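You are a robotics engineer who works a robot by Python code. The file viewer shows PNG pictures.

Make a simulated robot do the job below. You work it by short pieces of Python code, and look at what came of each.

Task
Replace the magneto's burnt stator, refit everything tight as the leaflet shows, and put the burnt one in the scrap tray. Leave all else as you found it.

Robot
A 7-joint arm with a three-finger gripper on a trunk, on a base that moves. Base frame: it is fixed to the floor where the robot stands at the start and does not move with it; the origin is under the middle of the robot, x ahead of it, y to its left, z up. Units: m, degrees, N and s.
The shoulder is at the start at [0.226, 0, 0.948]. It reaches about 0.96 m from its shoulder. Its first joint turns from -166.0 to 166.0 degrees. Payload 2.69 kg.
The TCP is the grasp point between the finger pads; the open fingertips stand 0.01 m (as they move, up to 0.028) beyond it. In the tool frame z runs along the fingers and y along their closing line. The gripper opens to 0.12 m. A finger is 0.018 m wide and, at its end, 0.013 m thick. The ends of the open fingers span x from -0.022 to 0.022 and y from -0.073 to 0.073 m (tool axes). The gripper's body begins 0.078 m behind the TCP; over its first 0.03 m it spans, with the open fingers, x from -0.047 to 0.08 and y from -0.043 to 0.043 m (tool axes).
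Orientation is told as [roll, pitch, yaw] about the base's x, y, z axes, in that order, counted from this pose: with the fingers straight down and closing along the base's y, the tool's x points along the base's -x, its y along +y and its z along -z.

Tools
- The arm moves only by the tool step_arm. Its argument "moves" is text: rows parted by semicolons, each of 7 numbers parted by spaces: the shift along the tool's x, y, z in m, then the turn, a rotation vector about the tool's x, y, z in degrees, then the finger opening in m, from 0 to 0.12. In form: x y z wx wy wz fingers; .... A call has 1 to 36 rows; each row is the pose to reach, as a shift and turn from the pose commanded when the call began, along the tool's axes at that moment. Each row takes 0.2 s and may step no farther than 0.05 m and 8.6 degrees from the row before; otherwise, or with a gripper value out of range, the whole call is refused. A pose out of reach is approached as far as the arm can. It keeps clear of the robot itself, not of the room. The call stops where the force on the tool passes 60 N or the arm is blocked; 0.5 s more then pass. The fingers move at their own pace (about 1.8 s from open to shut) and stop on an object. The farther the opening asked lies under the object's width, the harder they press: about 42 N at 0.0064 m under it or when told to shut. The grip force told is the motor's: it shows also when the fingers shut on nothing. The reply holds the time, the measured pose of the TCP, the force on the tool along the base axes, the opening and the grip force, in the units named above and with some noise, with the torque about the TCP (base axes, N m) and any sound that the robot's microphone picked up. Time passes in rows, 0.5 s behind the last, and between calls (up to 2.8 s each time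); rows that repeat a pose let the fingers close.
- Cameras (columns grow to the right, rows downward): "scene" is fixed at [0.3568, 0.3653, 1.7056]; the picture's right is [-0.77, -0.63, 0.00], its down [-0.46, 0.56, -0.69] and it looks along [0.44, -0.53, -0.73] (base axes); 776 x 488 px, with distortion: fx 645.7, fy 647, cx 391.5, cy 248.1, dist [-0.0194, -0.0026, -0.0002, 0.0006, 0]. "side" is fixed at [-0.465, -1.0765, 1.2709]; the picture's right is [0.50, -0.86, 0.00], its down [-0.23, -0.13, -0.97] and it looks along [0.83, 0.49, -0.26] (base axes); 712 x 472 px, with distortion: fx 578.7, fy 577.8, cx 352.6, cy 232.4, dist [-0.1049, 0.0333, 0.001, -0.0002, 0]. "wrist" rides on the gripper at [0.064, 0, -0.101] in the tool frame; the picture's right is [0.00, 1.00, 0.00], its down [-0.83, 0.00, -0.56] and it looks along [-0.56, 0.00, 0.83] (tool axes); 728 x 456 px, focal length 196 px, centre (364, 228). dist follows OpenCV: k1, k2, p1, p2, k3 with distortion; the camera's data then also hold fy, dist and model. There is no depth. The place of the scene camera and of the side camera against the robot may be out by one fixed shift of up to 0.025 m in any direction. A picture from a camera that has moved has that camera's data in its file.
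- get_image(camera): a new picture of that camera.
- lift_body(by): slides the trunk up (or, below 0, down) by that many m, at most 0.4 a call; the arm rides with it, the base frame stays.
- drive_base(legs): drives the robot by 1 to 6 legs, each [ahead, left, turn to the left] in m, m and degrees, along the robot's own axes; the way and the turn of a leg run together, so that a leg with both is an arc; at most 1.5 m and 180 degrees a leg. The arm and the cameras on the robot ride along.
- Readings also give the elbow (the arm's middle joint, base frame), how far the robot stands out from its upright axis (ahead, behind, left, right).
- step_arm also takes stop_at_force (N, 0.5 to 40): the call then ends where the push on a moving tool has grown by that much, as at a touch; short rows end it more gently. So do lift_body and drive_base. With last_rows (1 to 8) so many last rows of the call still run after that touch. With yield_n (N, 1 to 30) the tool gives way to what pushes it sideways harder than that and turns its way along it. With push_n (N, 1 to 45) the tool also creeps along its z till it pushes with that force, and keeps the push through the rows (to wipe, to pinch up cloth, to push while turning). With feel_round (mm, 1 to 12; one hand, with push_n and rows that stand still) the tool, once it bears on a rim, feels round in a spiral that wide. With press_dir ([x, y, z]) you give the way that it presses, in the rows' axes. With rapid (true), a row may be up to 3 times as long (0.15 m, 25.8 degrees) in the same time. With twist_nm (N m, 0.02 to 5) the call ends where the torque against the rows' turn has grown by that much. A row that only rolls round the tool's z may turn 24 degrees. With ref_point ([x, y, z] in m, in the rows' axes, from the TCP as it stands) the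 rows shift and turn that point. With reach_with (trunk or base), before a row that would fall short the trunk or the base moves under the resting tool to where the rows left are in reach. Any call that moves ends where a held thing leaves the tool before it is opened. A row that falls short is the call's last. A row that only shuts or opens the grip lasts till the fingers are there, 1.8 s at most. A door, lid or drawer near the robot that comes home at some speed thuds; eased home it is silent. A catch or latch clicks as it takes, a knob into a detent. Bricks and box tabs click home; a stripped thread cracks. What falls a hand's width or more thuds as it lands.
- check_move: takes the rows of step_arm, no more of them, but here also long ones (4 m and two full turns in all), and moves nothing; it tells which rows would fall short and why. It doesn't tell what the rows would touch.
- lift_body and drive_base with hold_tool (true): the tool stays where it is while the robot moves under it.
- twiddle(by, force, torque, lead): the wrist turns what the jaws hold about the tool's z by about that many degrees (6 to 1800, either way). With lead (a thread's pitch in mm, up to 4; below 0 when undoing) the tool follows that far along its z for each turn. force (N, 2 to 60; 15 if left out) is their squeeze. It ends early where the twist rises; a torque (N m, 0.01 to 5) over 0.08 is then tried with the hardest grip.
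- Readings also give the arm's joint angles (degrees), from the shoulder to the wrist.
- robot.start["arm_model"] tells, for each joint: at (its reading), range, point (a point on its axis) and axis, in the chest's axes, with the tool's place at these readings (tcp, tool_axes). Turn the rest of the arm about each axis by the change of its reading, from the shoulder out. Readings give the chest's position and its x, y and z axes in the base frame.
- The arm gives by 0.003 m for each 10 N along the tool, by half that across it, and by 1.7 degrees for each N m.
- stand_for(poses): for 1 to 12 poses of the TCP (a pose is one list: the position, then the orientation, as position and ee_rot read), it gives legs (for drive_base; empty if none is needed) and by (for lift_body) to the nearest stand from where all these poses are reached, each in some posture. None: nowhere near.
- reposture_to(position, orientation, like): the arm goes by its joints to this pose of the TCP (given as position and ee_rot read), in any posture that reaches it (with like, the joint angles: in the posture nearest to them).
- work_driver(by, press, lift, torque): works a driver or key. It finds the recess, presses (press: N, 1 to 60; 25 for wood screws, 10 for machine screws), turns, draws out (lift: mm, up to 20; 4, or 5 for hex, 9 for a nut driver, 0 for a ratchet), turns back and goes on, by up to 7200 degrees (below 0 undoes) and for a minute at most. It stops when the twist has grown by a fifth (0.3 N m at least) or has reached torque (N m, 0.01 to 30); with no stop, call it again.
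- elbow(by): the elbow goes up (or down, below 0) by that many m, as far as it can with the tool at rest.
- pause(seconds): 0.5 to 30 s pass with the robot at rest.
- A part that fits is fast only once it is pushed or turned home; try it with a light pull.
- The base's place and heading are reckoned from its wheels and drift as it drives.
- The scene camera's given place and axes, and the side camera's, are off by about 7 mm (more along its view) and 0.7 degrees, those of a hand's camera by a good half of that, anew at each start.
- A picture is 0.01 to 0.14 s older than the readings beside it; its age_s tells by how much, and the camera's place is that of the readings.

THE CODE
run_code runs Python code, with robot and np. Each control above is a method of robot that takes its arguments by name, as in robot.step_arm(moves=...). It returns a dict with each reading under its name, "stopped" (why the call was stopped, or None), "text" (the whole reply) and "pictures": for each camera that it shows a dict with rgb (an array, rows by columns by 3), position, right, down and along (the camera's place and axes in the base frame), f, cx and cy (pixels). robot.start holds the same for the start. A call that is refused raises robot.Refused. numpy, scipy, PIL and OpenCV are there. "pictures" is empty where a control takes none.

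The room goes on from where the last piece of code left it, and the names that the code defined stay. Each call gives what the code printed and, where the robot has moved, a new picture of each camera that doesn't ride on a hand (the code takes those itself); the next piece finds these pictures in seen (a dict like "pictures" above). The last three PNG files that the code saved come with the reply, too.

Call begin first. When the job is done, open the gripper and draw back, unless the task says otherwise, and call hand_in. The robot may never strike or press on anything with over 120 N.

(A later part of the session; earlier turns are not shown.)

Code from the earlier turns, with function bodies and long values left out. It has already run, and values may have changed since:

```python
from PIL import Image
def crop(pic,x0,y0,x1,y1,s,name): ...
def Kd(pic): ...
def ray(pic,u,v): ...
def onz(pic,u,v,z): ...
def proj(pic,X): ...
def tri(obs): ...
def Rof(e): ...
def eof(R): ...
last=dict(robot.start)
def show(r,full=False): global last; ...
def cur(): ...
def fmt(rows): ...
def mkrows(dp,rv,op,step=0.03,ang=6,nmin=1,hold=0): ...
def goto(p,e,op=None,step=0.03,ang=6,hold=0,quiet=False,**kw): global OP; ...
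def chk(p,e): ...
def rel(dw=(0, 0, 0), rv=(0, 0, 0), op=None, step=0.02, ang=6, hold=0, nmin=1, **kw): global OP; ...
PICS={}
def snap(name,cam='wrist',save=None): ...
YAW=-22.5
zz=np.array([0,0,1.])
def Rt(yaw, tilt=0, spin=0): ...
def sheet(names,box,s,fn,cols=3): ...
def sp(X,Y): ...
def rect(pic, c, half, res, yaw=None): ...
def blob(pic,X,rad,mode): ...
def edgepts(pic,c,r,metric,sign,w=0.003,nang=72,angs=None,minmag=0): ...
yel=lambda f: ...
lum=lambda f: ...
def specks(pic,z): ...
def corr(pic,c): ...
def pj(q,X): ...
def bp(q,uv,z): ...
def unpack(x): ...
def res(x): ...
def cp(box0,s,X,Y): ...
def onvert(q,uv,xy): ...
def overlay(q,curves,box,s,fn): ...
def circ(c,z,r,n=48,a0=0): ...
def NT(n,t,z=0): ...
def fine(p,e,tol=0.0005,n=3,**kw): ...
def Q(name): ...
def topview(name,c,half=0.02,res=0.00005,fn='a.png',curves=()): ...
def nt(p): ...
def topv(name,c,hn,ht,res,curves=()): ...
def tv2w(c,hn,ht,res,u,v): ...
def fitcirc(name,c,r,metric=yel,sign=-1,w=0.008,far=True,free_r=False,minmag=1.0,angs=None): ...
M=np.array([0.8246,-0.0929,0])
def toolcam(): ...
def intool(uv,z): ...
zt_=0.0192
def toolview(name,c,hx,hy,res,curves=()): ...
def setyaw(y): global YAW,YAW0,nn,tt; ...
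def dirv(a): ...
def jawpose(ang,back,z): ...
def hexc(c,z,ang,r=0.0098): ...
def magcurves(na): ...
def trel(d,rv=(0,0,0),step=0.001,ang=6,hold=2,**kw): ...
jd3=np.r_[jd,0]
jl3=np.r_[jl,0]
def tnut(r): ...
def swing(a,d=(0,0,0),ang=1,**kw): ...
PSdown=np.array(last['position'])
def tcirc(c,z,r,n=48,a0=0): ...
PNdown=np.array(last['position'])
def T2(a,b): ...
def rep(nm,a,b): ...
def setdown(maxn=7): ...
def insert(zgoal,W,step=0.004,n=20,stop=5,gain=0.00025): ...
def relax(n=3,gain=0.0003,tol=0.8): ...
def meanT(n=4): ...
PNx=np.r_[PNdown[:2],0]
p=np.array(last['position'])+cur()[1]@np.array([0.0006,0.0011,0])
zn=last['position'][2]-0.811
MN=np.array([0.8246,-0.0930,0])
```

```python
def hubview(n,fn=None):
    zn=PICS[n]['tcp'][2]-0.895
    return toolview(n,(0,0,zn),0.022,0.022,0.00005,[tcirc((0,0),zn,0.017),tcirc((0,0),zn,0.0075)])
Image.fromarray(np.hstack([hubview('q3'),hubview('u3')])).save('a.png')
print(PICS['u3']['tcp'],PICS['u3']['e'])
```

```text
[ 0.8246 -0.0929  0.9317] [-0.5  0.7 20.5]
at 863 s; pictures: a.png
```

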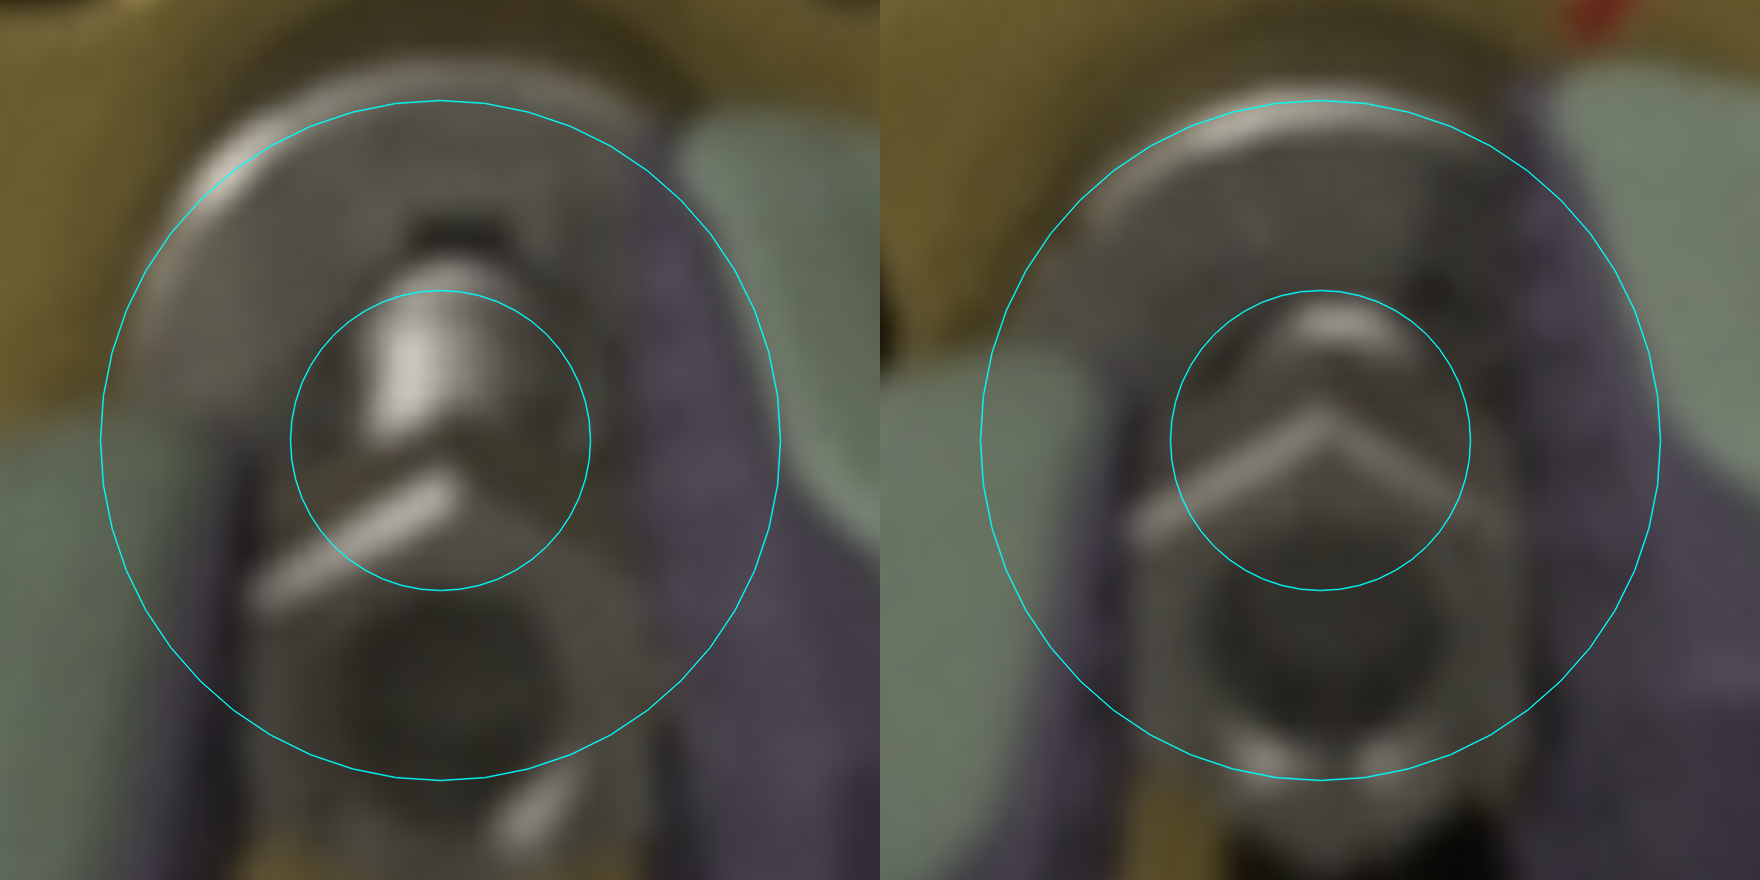

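```python
trel((0.0013,0.0005,0),hold=3)
snap('q4')
for i in range(8):
    r=trel((0,0,0.0018),step=0.0009,hold=3,stop_at_force=4)
    F=cur()[1].T@np.array(r.get('mean force',r['force']))
    if r['stopped'] or F[2]<-2.5: break
    relax(1,tol=1.2)
snap('q5')
Image.fromarray(np.hstack([hubview('q4'),hubview('q5')])).save('a.png')
```

```text
p [0.8245, -0.094, 0.9384] e [-0.1, 0.3, -21.2] Ftool [ 0.  -0.1  0. ] Ttool [ 0.    0.01 -0.02] op 0.0172  {}
p [0.8237, -0.0932, 0.9376] e [-0.1, 0.3, -21.2] Ftool [ 0.2 -0.3 -0.8] Ttool [0.04 0.01 0.02] op 0.0172  {}
p [0.8237, -0.0932, 0.9376] e [-0.1, 0.3, -21.2] Ftool [ 0.5  0.4 -0.4] Ttool [0.02 0.   0.01] op 0.0172 STOP {}
at 866 s; pictures: scene, side, a.png
```

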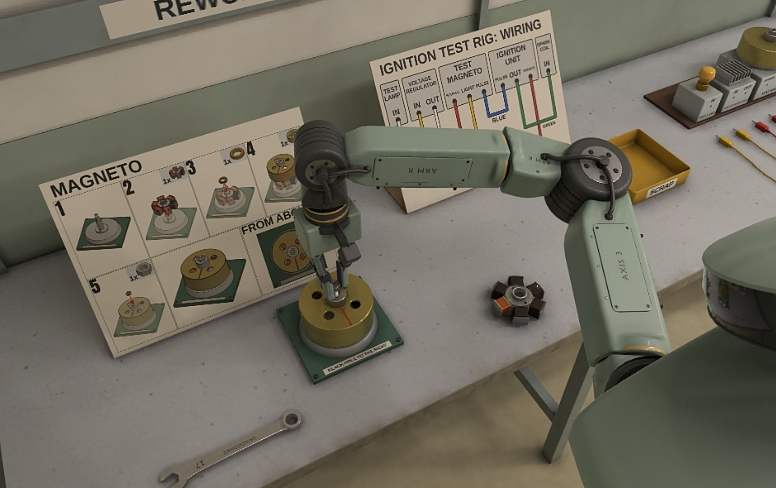

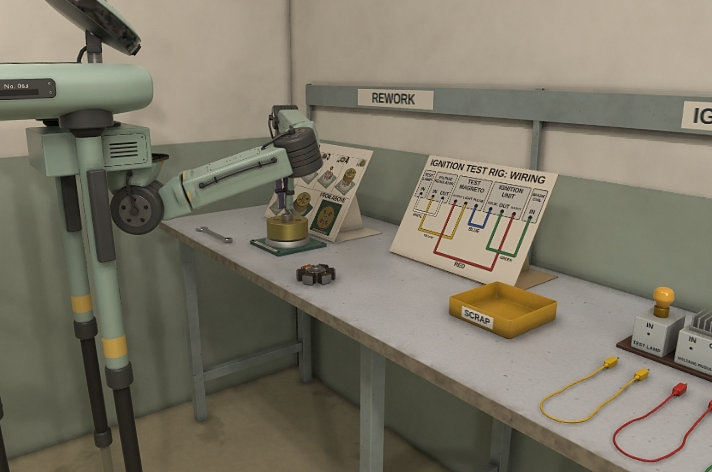

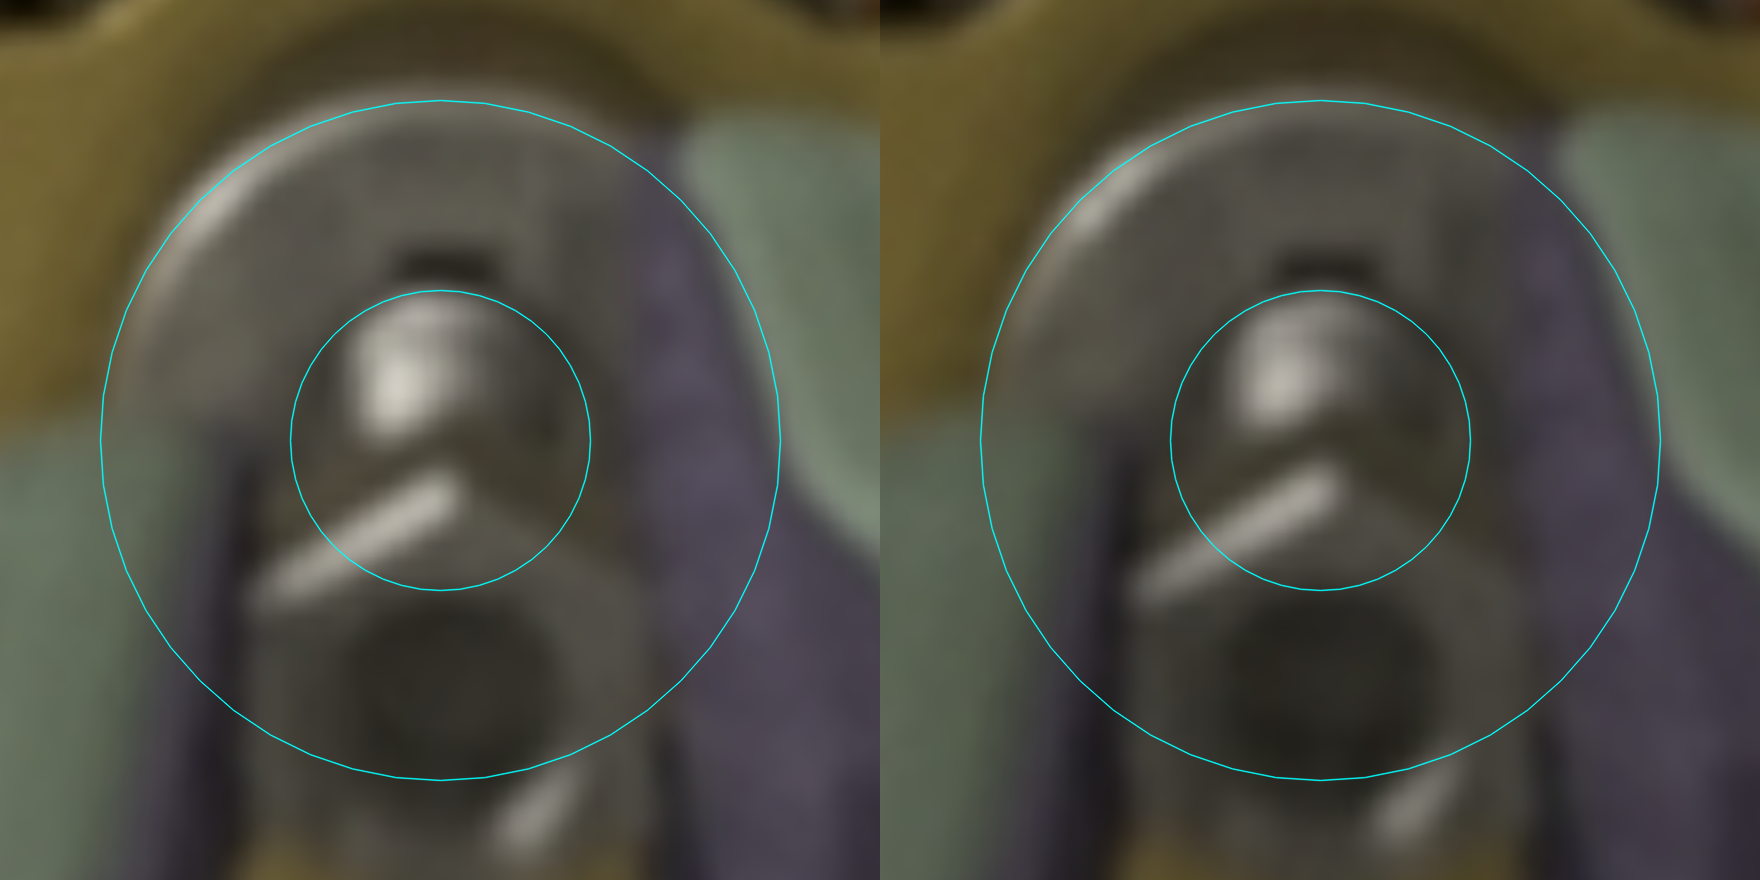

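```python
trel((0,0,-0.0012),hold=2)
trel((0.001,0,0),hold=3)
for i in range(9):
    r=trel((0,0,0.0015),step=0.0008,hold=3,stop_at_force=5)
    F=cur()[1].T@np.array(r.get('mean force',r['force']))
    if r['stopped'] or F[2]<-2.5: break
    relax(1,tol=1.2)
snap('q6')
Image.fromarray(np.hstack([hubview('q5'),hubview('q6')])).save('a.png')
```

```text
p [0.8238, -0.0932, 0.9395] e [-0.1, 0.3, -21.2] Ftool [-0.   0.2 -0.1] Ttool [ 0.01 -0.   -0.05] op 0.0172  {}
p [0.8237, -0.0916, 0.9381] e [-0.1, 0.3, -21.2] Ftool [0.2 0.2 0.2] Ttool [-0.01  0.03 -0.  ] op 0.0172  {}
p [0.8247, -0.0932, 0.9372] e [-0.1, 0.3, -21.2] Ftool [ 0.2 -0.   0.2] Ttool [-0.03 -0.04  0.01] op 0.0172  {}
p [0.823, -0.0927, 0.9351] e [-0.2, 0.4, -21.2] Ftool [ 0.5 -0.2  0.1] Ttool [-0.   -0.01  0.03] op 0.0172  {}
p [0.8243, -0.0928, 0.934] e [-0.3, 0.3, -21.2] Ftool [ 0.5 -0.3 -0.2] Ttool [ 0.03  0.01 -0.03] op 0.0172  {}
p [0.8242, -0.0914, 0.9327] e [-0.3, 0.3, -21.2] Ftool [0.4 0.3 0. ] Ttool [ 0.   -0.   -0.02] op 0.0172  {}
p [0.8221, -0.0918, 0.9308] e [-0.2, 0.4, -21.2] Ftool [ 1.4 -0.2  0.1] Ttool [ 0.    0.03 -0.02] op 0.0172  {}
p [0.8221, -0.0918, 0.9308] e [-0.2, 0.4, -21.2] Ftool [ 1.7 -0.3  0.2] Ttool [-0.    0.05 -0.02] op 0.0172  {}
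p [0.8224, -0.0936, 0.9292] e [-0.2, 0.4, -21.2] Ftool [ 1.4  0.1 -0.2] Ttool [-0.03  0.03 -0.02] op 0.0172  {}
p [0.8224, -0.0936, 0.9292] e [-0.2, 0.4, -21.2] Ftool [ 1.6 -0.7 -0.2] Ttool [0.01 0.03 0.02] op 0.0172  {}
p [0.8223, -0.0936, 0.9292] e [-0.2, 0.2, -21.2] Ftool [ 0.1  0.  -2.2] Ttool [-0.01 -0.01  0.02] op 0.0172  {}
p [0.8223, -0.0936, 0.9292] e [-0.2, 0.1, -21.2] Ftool [-0.3 -0.2 -6.7] Ttool [ 0.    0.01 -0.  ] op 0.0172  {}
at 880 s; pictures: scene, side, a.png
```

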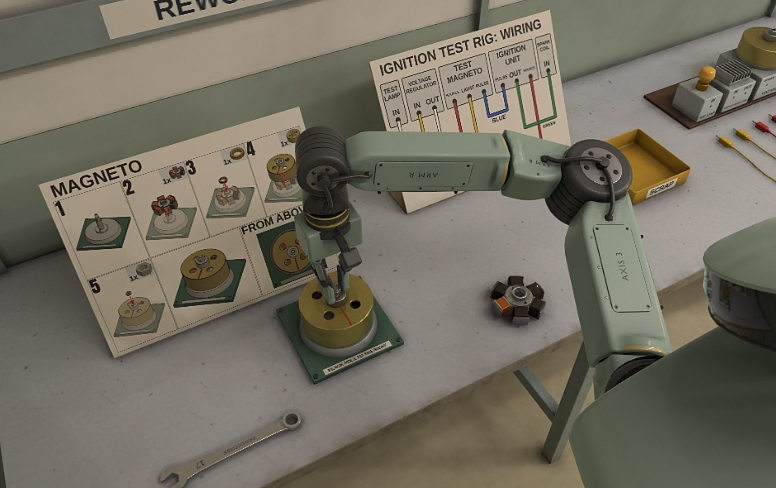

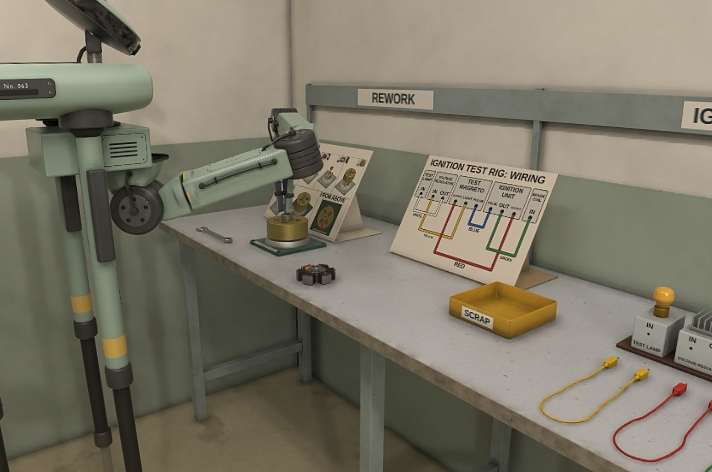

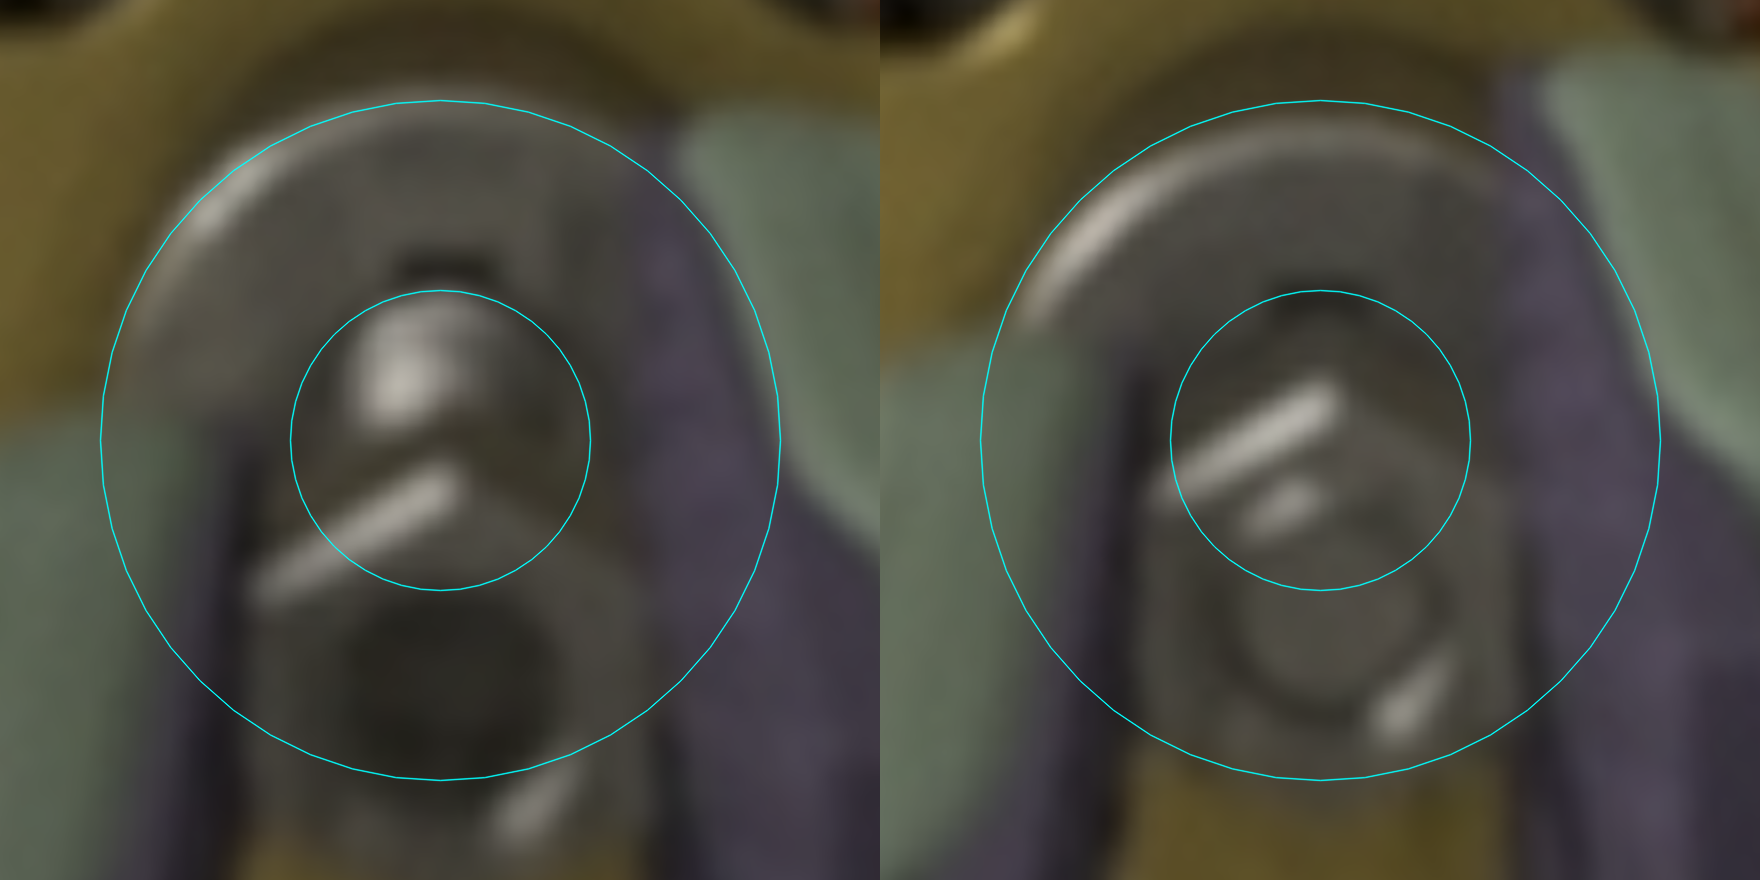

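```python
trel((0,0,-0.0007),hold=2)
for i in range(4):
    r=trel((0,0,0.0015/6),(0,0,60),ang=6,hold=3,twist_nm=0.2,ref_point=[-0.001,0,0.024])
    if r['stopped']: break
    relax(1,tol=1.2)
trel((0,0,-0.002),hold=3)
r=trel((0,0,-0.0015),hold=3)
F=cur()[1].T@np.array(r['mean force'])
trel((0,0,0.0018),hold=3)
print('held' if F[2]>2 else 'not held')
```

```text
p [0.8223, -0.0936, 0.9292] e [-0.2, 0.1, -21.2] Ftool [ 0.2 -0.  -4.8] Ttool [-0.02 -0.06  0.03] op 0.0172  {}
p [0.824, -0.0927, 0.9287] e [-0.1, 0.1, -81.3] Ftool [ 0.9 -0.  -4.7] Ttool [0.07 0.01 0.03] op 0.0172  {}
p [0.8253, -0.0918, 0.9276] e [0.0, 0.1, -141.0] Ftool [ 3.2 -0.3 -3.9] Ttool [0.01 0.07 0.  ] op 0.0172  {}
p [0.8253, -0.0917, 0.9276] e [0.1, 0.0, -141.0] Ftool [ 0.9 -1.  -4.2] Ttool [ 0.02  0.05 -0.04] op 0.0172  {}
p [0.8259, -0.0938, 0.93] e [0.1, -0.3, 158.8] Ftool [-0.2 -0.2 -4.1] Ttool [ 0.01 -0.03  0.01] op 0.0172  {}
p [0.8247, -0.0937, 0.9276] e [0.4, -0.2, 98.9] Ftool [ 1.  -1.6 -4.3] Ttool [-0.03 -0.04 -0.01] op 0.0172  {}
p [0.8247, -0.0937, 0.9276] e [0.4, -0.1, 98.8] Ftool [ 0.   1.8 -4. ] Ttool [-0.01  0.01  0.02] op 0.0172  {}
p [0.8247, -0.0937, 0.9276] e [0.4, -0.1, 98.8] Ftool [ 0.6  2.3 -0.3] Ttool [ 0.02 -0.01  0.04] op 0.0172  {}
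p [0.8248, -0.0937, 0.9276] e [0.4, -0.1, 98.9] Ftool [0.7 3.1 4.4] Ttool [ 0.02  0.   -0.03] op 0.0172  {}
p [0.8248, -0.0936, 0.9276] e [0.4, -0.1, 98.8] Ftool [ 1.1  2.5 -0.1] Ttool [-0.01  0.05 -0.02] op 0.0172  {}
held
at 896 s; pictures: scene, side
```

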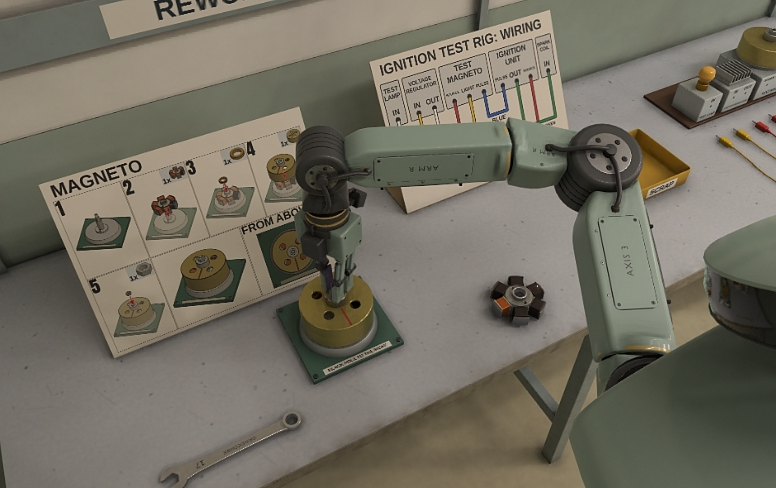

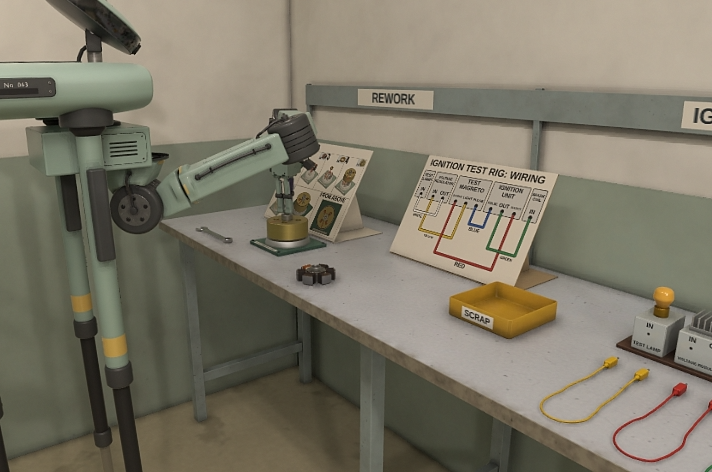

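```python
OP=0.028; trel((0,0,0),hold=4)
goto(np.r_[0.8246,-0.0929,0.9266],[0,0,-141.2],ang=8,hold=2)
fine(np.r_[0.8246,-0.0929,0.9266],[0,0,-141.2],tol=0.0008)
snap('q7')
r=show(robot.twiddle(by=1080,force=15,lead=1.5,torque=0.12),True)
OP=last['opening'] if last['finger_force']<2 else 0.0
snap('q8')
sheet(['u1','q7','q8'],(326,175,406,245),7,'a.png',3)
```

```text
p [0.8238, -0.0934, 0.9276] e [0.5, -0.1, 98.8] Ftool [-0.1  0.5 -0.1] Ttool [-0.    0.02 -0.01] op 0.0281  {}
t 901.5 p [0.8252, -0.0934, 0.927] e [0.2, 0.1, -140.9] F [0.9, -0.6, 0.1] T [0.0, 0.0, 0.03] op 0.0281 ff 0.0 stopped None
    {'mean force': [-0.41, 0.53, -0.15], "joints allow a turn about the tool's z of": [170.0, -180.0]}
t 903.6 p [0.8246, -0.0927, 0.9269] e [0.2, -0.3, -141.0] F [-0.1, -0.4, 0.3] T [-0.03, 0.04, -0.01] op 0.0281 ff 0.2 stopped None
    {'mean force': [0.12, 0.03, 0.11], "joints allow a turn about the tool's z of": [170.0, -180.0]}
time: 956.8
position: [0.8238, -0.0926, 0.9227]
ee_rot: [0.0, -0.7, 178.5]
force: [-0.8, 0.3, -0.5]
mean force: [-0.52, -0.11, -0.17]
torque: [0.02, -0.01, 0.03]
opening: 0.0259
finger_force: 0.0
joint angles: [32.2, 111.0, -86.1, 98.9, -68.2, 91.0, 47.6]
elbow: [0.5541, -0.3285, 1.143]
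trunk travel left (down, up): [-0.588, 0.025]
robot x, y, heading: [0.1167, 0.0021, -21.2]
stands out: [0.781, 0.306, 0.306, 0.306]
chest position: [0.2325, -0.0437, 1.0116]
chest axes: [[0.9313, -0.3641, 0.0], [0.3641, 0.9313, 0.0], [0.0, 0.0, 1.0]]
fingers rolled: 819.0
strokes: 7
stopped: the twist at the wrist rose to the torque asked for
at 957 s; pictures: scene, side, a.png
```

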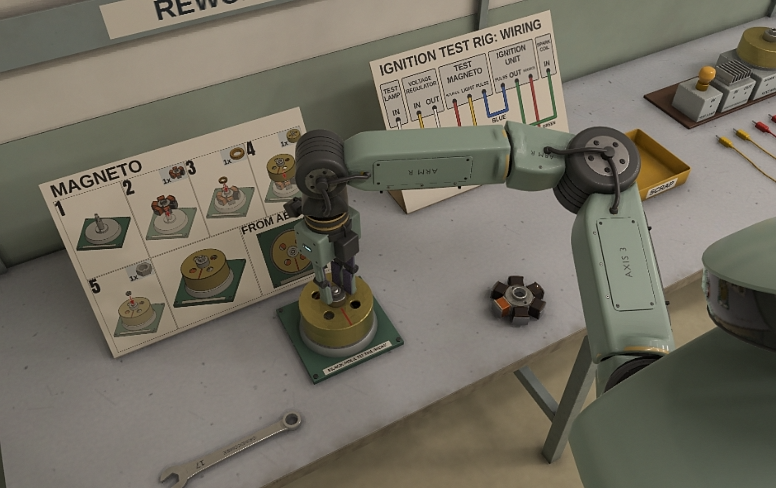

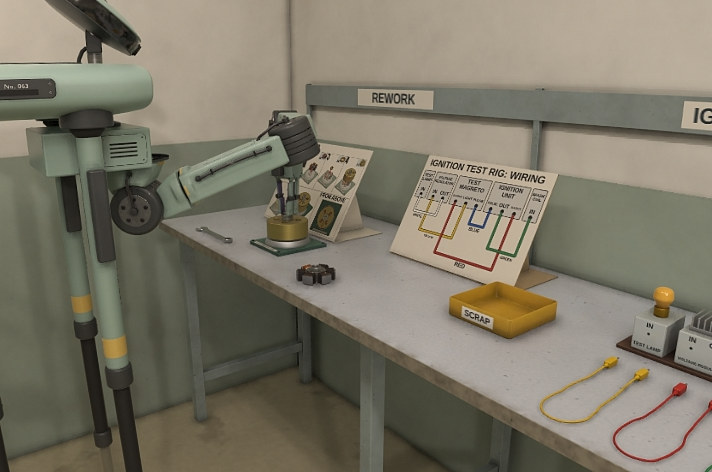

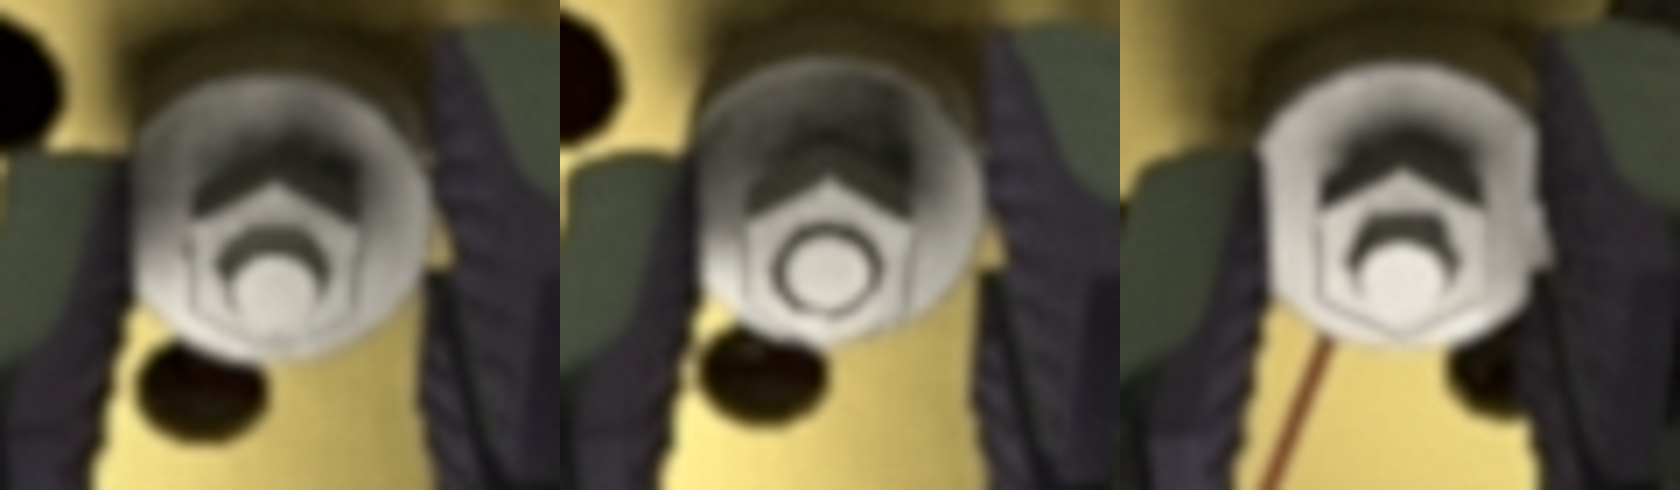

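```python
zn=last['position'][2]-0.903
Image.fromarray(toolview('q8',(0,0,zn),0.016,0.016,0.00004,[tcirc((0.0008,0.0002),zn,0.0098,6)])).save('a.png')
goto(M+zz*0.98,[0,0,178.5],op=0.03,step=0.012,quiet=True)
PSx=np.r_[PSdown[:2],0]
goto(PSx+zz*0.98,[0,0,-111],op=0.032,quiet=True)
goto(PSx+zz*0.84,[0,0,-111],step=0.015,hold=2,quiet=True)
goto(PSx+zz*0.833,[0,0,-111],step=0.003,hold=2,stop_at_force=3)
snap('ps2')
sheet(['ps1','ps2'],(294,0,434,330),3,'b.png',2)
```

```text
t 964.8 p [0.7891, 0.1705, 0.8334] e [-0.2, -0.1, -111.5] F [-0.6, 0.6, -0.8] T [0.01, 0.04, 0.03] op 0.0315 ff 0.1 stopped None
    {'mean force': [0.14, -0.19, -0.47], "joints allow a turn about the tool's z of": [170.0, -180.0]}
at 965 s; pictures: scene, side, a.png, b.png
```

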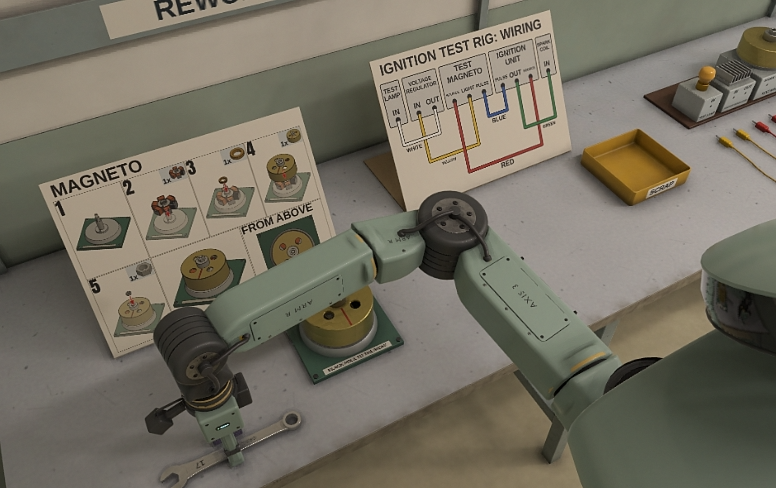

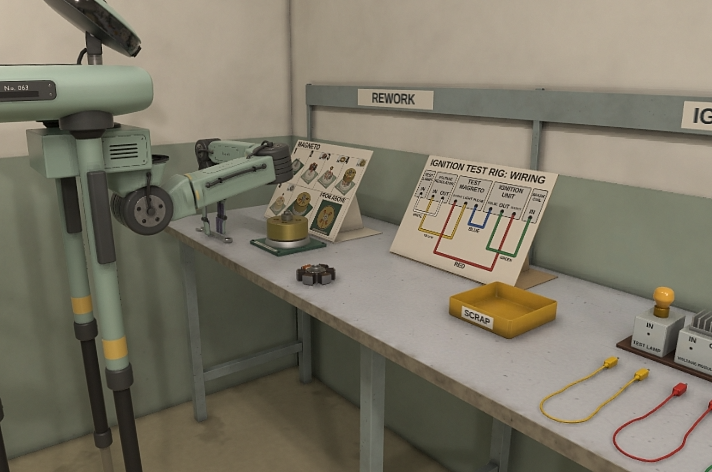

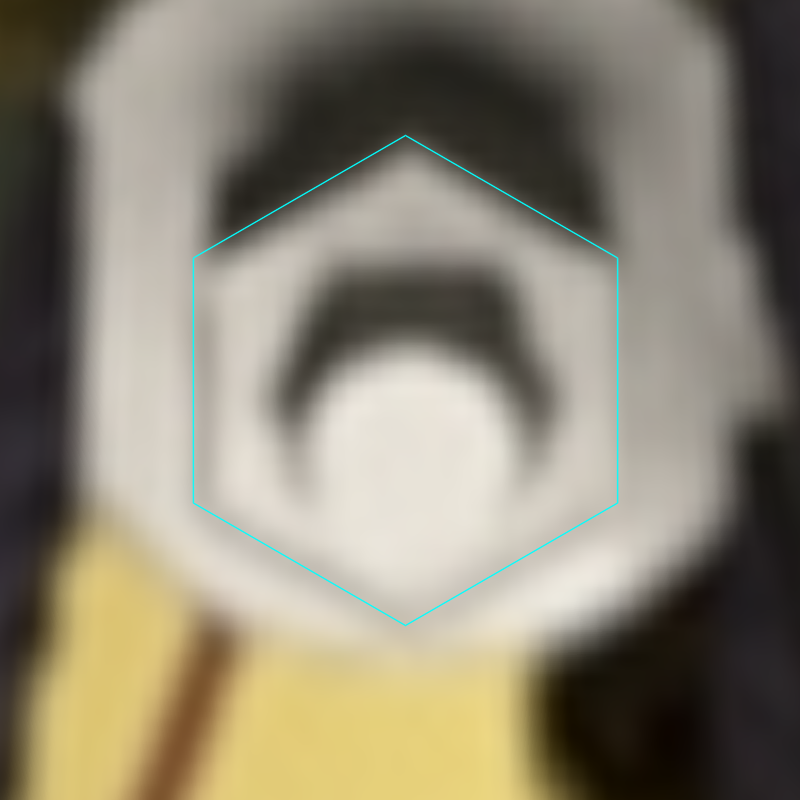

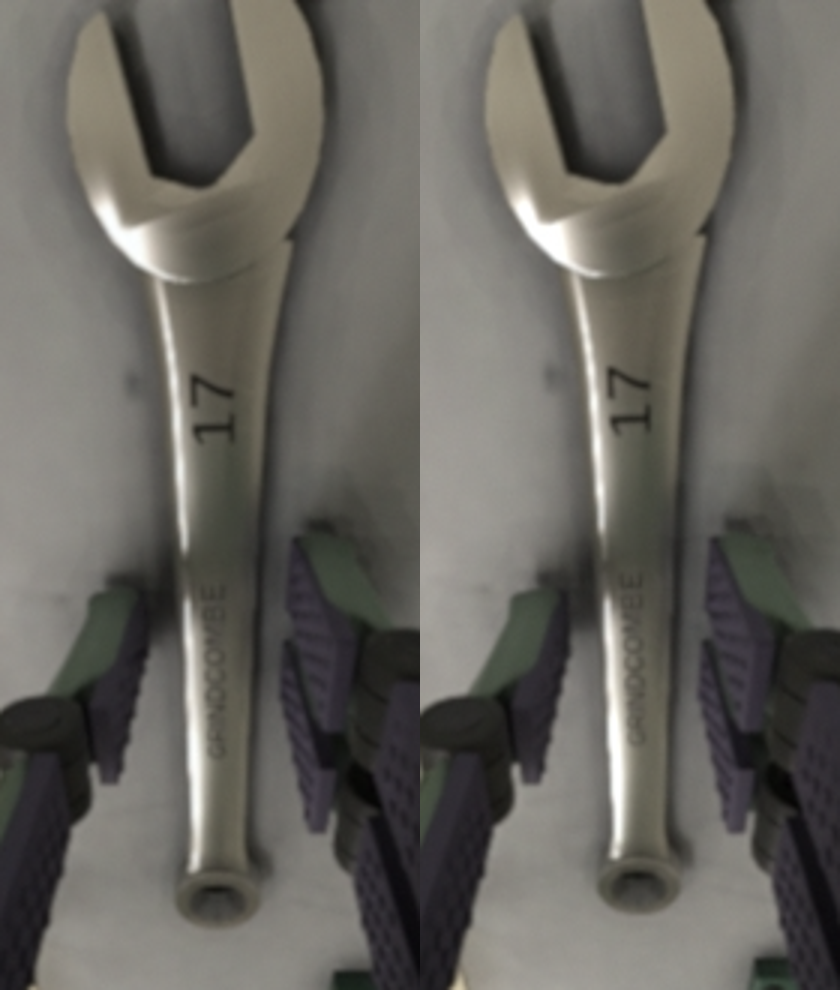

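```python
goto(np.r_[0.7886,0.1706,0.8298],[0,0,-111.0],step=0.001,hold=2,stop_at_force=3)
OP=0.015; trel((0,0,0),hold=4)
OP=0.0; trel((0,0,0),hold=4)
zgrip=last['position'][2]
trel((0,0,-0.02),step=0.004,hold=2); snap('ps3')
trel((0,0,-0.13),step=0.02)
NA=-2.0
p,e=jawpose(NA,0.0,0.975)
goto(p,e,ang=6,step=0.02,quiet=True)
p,e=jawpose(NA,0.0,0.942)
goto(p,e,step=0.007,hold=2,stop_at_force=4)
fine(p,e,tol=0.0007)
snap('j3')
zn=last['position'][2]-0.909
Image.fromarray(np.hstack([toolview('j3',(0.085,0,zt_),0.022,0.022,0.00005),toolview('j3',(0.085,0,zn),0.022,0.022,0.00005)])).save('a.png')
```

```text
t 966.2 p [0.7882, 0.1702, 0.8312] e [0.2, 0.0, -111.0] F [-0.3, 0.3, -0.7] T [-0.06, -0.05, 0.0] op 0.0315 ff 0.1 stopped None
    {'mean force': [-0.14, -0.2, -0.11], "joints allow a turn about the tool's z of": [170.0, -180.0]}
p [0.7885, 0.1699, 0.8316] e [0.3, 0.0, -111.0] Ftool [0.  0.1 0. ] Ttool [ 0.   -0.11 -0.  ] op 0.0177  {}
p [0.7885, 0.1699, 0.8316] e [0.3, 0.0, -111.0] Ftool [-0.2 -0.  -0.3] Ttool [-0.03 -0.07  0.02] op 0.0177  {}
p [0.7881, 0.1706, 0.8496] e [0.3, 0.0, -111.0] Ftool [ 0.1 -0.2  1. ] Ttool [-0.02 -0.03 -0.  ] op 0.0177  {}
p [0.788, 0.1706, 0.9811] e [0.3, 0.0, -111.0] Ftool [-0.2  0.5  1. ] Ttool [ 0.01 -0.01 -0.01] op 0.0177  {}
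t 977.9 p [0.7388, -0.068, 0.9411] e [-0.1, 0.0, 161.6] F [0.7, -0.6, -0.5] T [0.02, 0.02, 0.0] op 0.0177 ff 41.8 stopped None
    {'mean force': [-0.33, -0.19, -1.54], "joints allow a turn about the tool's z of": [100.0, -250.0]}
t 978.6 p [0.7385, -0.0675, 0.9417] e [-0.1, 0.0, 161.6] F [-0.1, -0.3, -1.7] T [0.0, 0.01, 0.0] op 0.0177 ff 41.5 stopped None
    {'mean force': [0.24, 0.16, -1.23], "joints allow a turn about the tool's z of": [100.0, -250.0]}
at 979 s; pictures: scene, side, a.png
```

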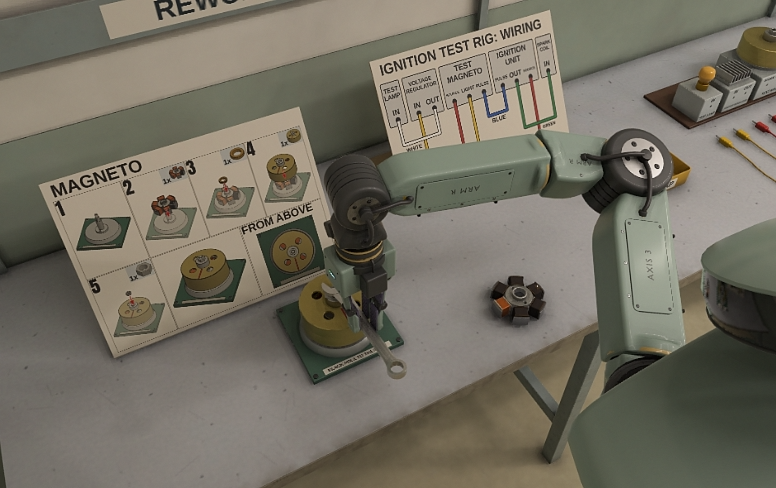

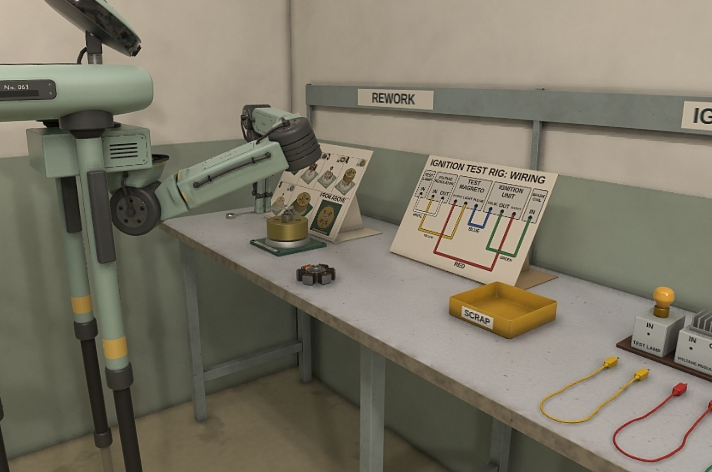

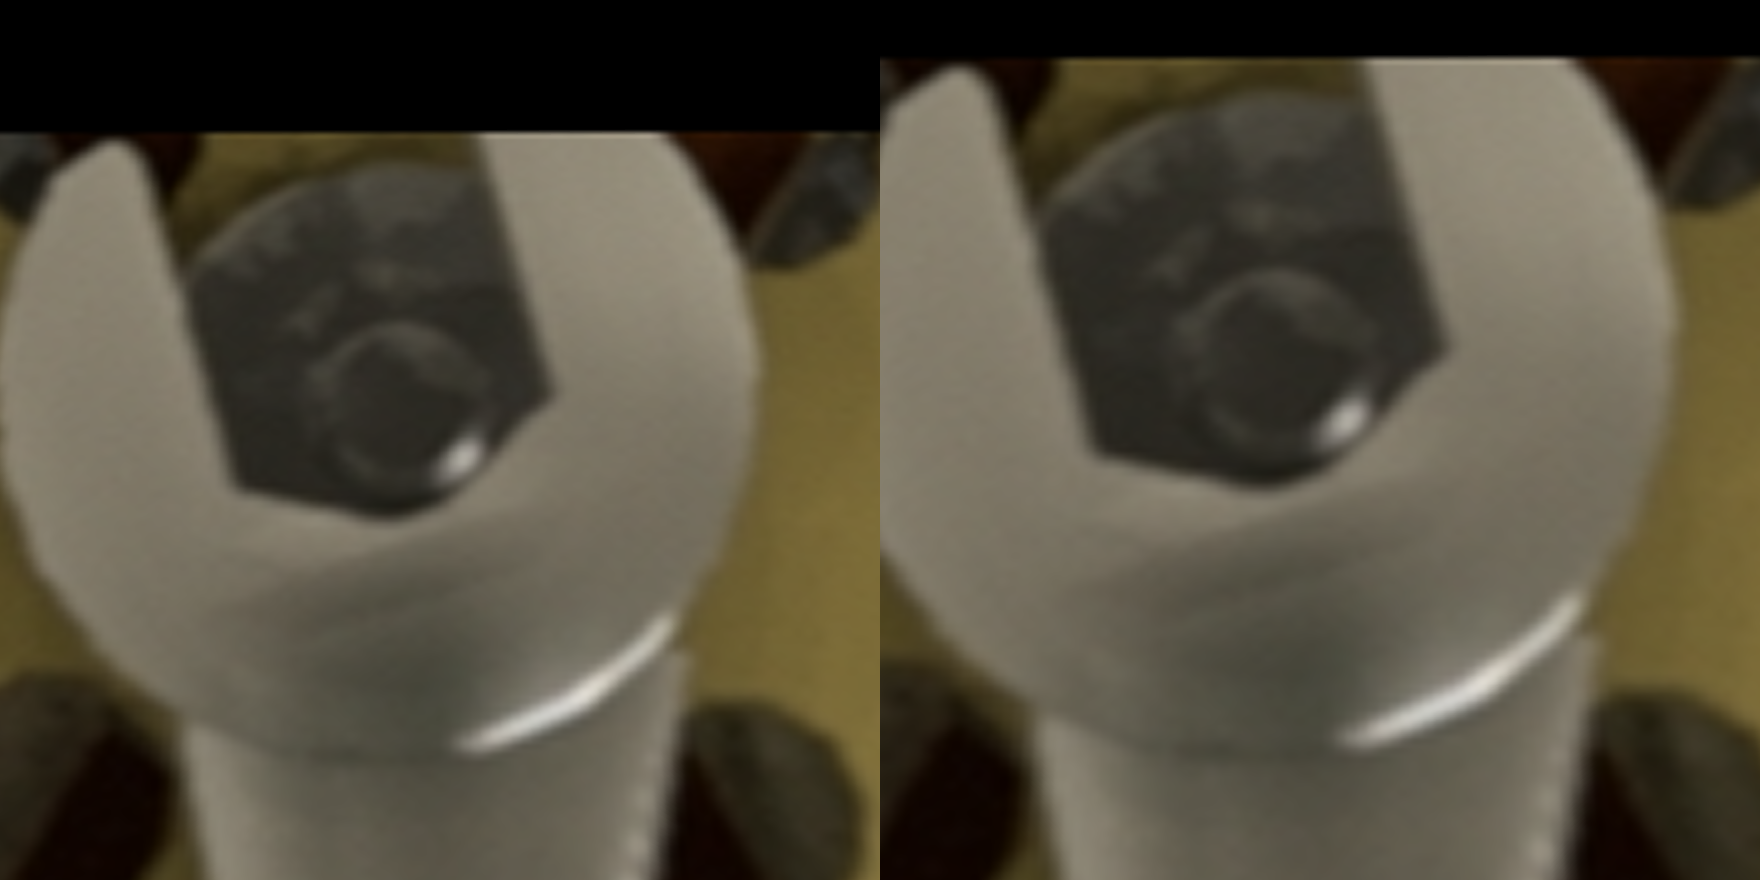

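```python
trel(-0.026*jd3+0.0008*jl3,step=0.006,hold=1)
trel((0,0,last['position'][2]-0.925),step=0.002,hold=3,stop_at_force=3)
ims=[]
for i in range(16):
    r=trel(0.002*jd3,stop_at_force=7,hold=3)
    snap('k%d'%i); ims.append('k%d'%i)
    F=Rof(r['ee_rot']).T@np.array(r.get('mean force',r['force']))
    if r['stopped'] or F@jd3<-3.5: break
    if abs(F@jl3)>1.2: trel(np.clip(F@jl3*0.0003,-0.0007,0.0007)*jl3,hold=2)
sheet(ims[-8:],(304,0,414,90),4,'a.png',4)
```

```text
p [0.7126, -0.0672, 0.9422] e [-0.1, 0.0, 161.7] Ftool [-0.2  0.8  2.5] Ttool [-0.01 -0.01  0.04] op 0.0177  {}
p [0.7126, -0.0671, 0.9249] e [-0.1, 0.0, 161.6] Ftool [-0.  -0.1  1.5] Ttool [ 0.01 -0.    0.  ] op 0.0177  {}
p [0.7142, -0.0686, 0.9242] e [-0.1, 0.0, 161.6] Ftool [-0.2  0.   1.2] Ttool [-0.02  0.05 -0.  ] op 0.0177  {}
p [0.7162, -0.0663, 0.9238] e [0.0, 0.0, 161.6] Ftool [ 0.1 -0.4  1.6] Ttool [-0.03 -0.   -0.01] op 0.0177  {}
p [0.7182, -0.0683, 0.9243] e [-0.1, 0.0, 161.6] Ftool [0.2 0.3 1.1] Ttool [ 0.01 -0.   -0.01] op 0.0177  {}
p [0.7202, -0.0674, 0.9245] e [-0.1, 0.0, 161.6] Ftool [0.2 0.1 1.2] Ttool [ 0.01 -0.01 -0.03] op 0.0177  {}
p [0.7228, -0.0674, 0.9249] e [0.0, 0.0, 161.6] Ftool [0.  0.1 1.3] Ttool [ 0.01 -0.03  0.  ] op 0.0177  {}
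p [0.7251, -0.0669, 0.9242] e [0.0, 0.0, 161.6] Ftool [-0.   0.1  1.3] Ttool [-0.02  0.01  0.01] op 0.0177  {}
p [0.7267, -0.0671, 0.9249] e [0.0, 0.0, 161.6] Ftool [-0.4  0.2  0.9] Ttool [-0.01  0.03  0.  ] op 0.0177  {}
p [0.7283, -0.0684, 0.9241] e [0.0, 0.0, 161.6] Ftool [ 0.2 -0.2  0.8] Ttool [-0.01  0.    0.05] op 0.0177  {}
p [0.7299, -0.0676, 0.9251] e [0.0, 0.0, 161.6] Ftool [ 0.4 -0.5  1.4] Ttool [ 0.03  0.02 -0.01] op 0.0177  {}
p [0.7321, -0.0672, 0.9233] e [0.0, 0.1, 161.6] Ftool [0.2 0.2 0.7] Ttool [-0.04  0.07 -0.03] op 0.0177  {}
p [0.7345, -0.0675, 0.9245] e [-0.1, 0.0, 161.7] Ftool [ 0.1 -0.1  1.1] Ttool [ 0.01 -0.01 -0.02] op 0.0177  {}
p [0.7365, -0.0672, 0.9238] e [0.0, -0.1, 161.6] Ftool [-1.1  0.8  1.6] Ttool [-0.02 -0.09  0.05] op 0.0177  {}
p [0.7367, -0.0667, 0.9239] e [0.2, -0.3, 161.3] Ftool [-5.9  2.5  0.5] Ttool [-0.03 -0.03  0.22] op 0.0177  {}
at 998 s; pictures: scene, side, a.png
```

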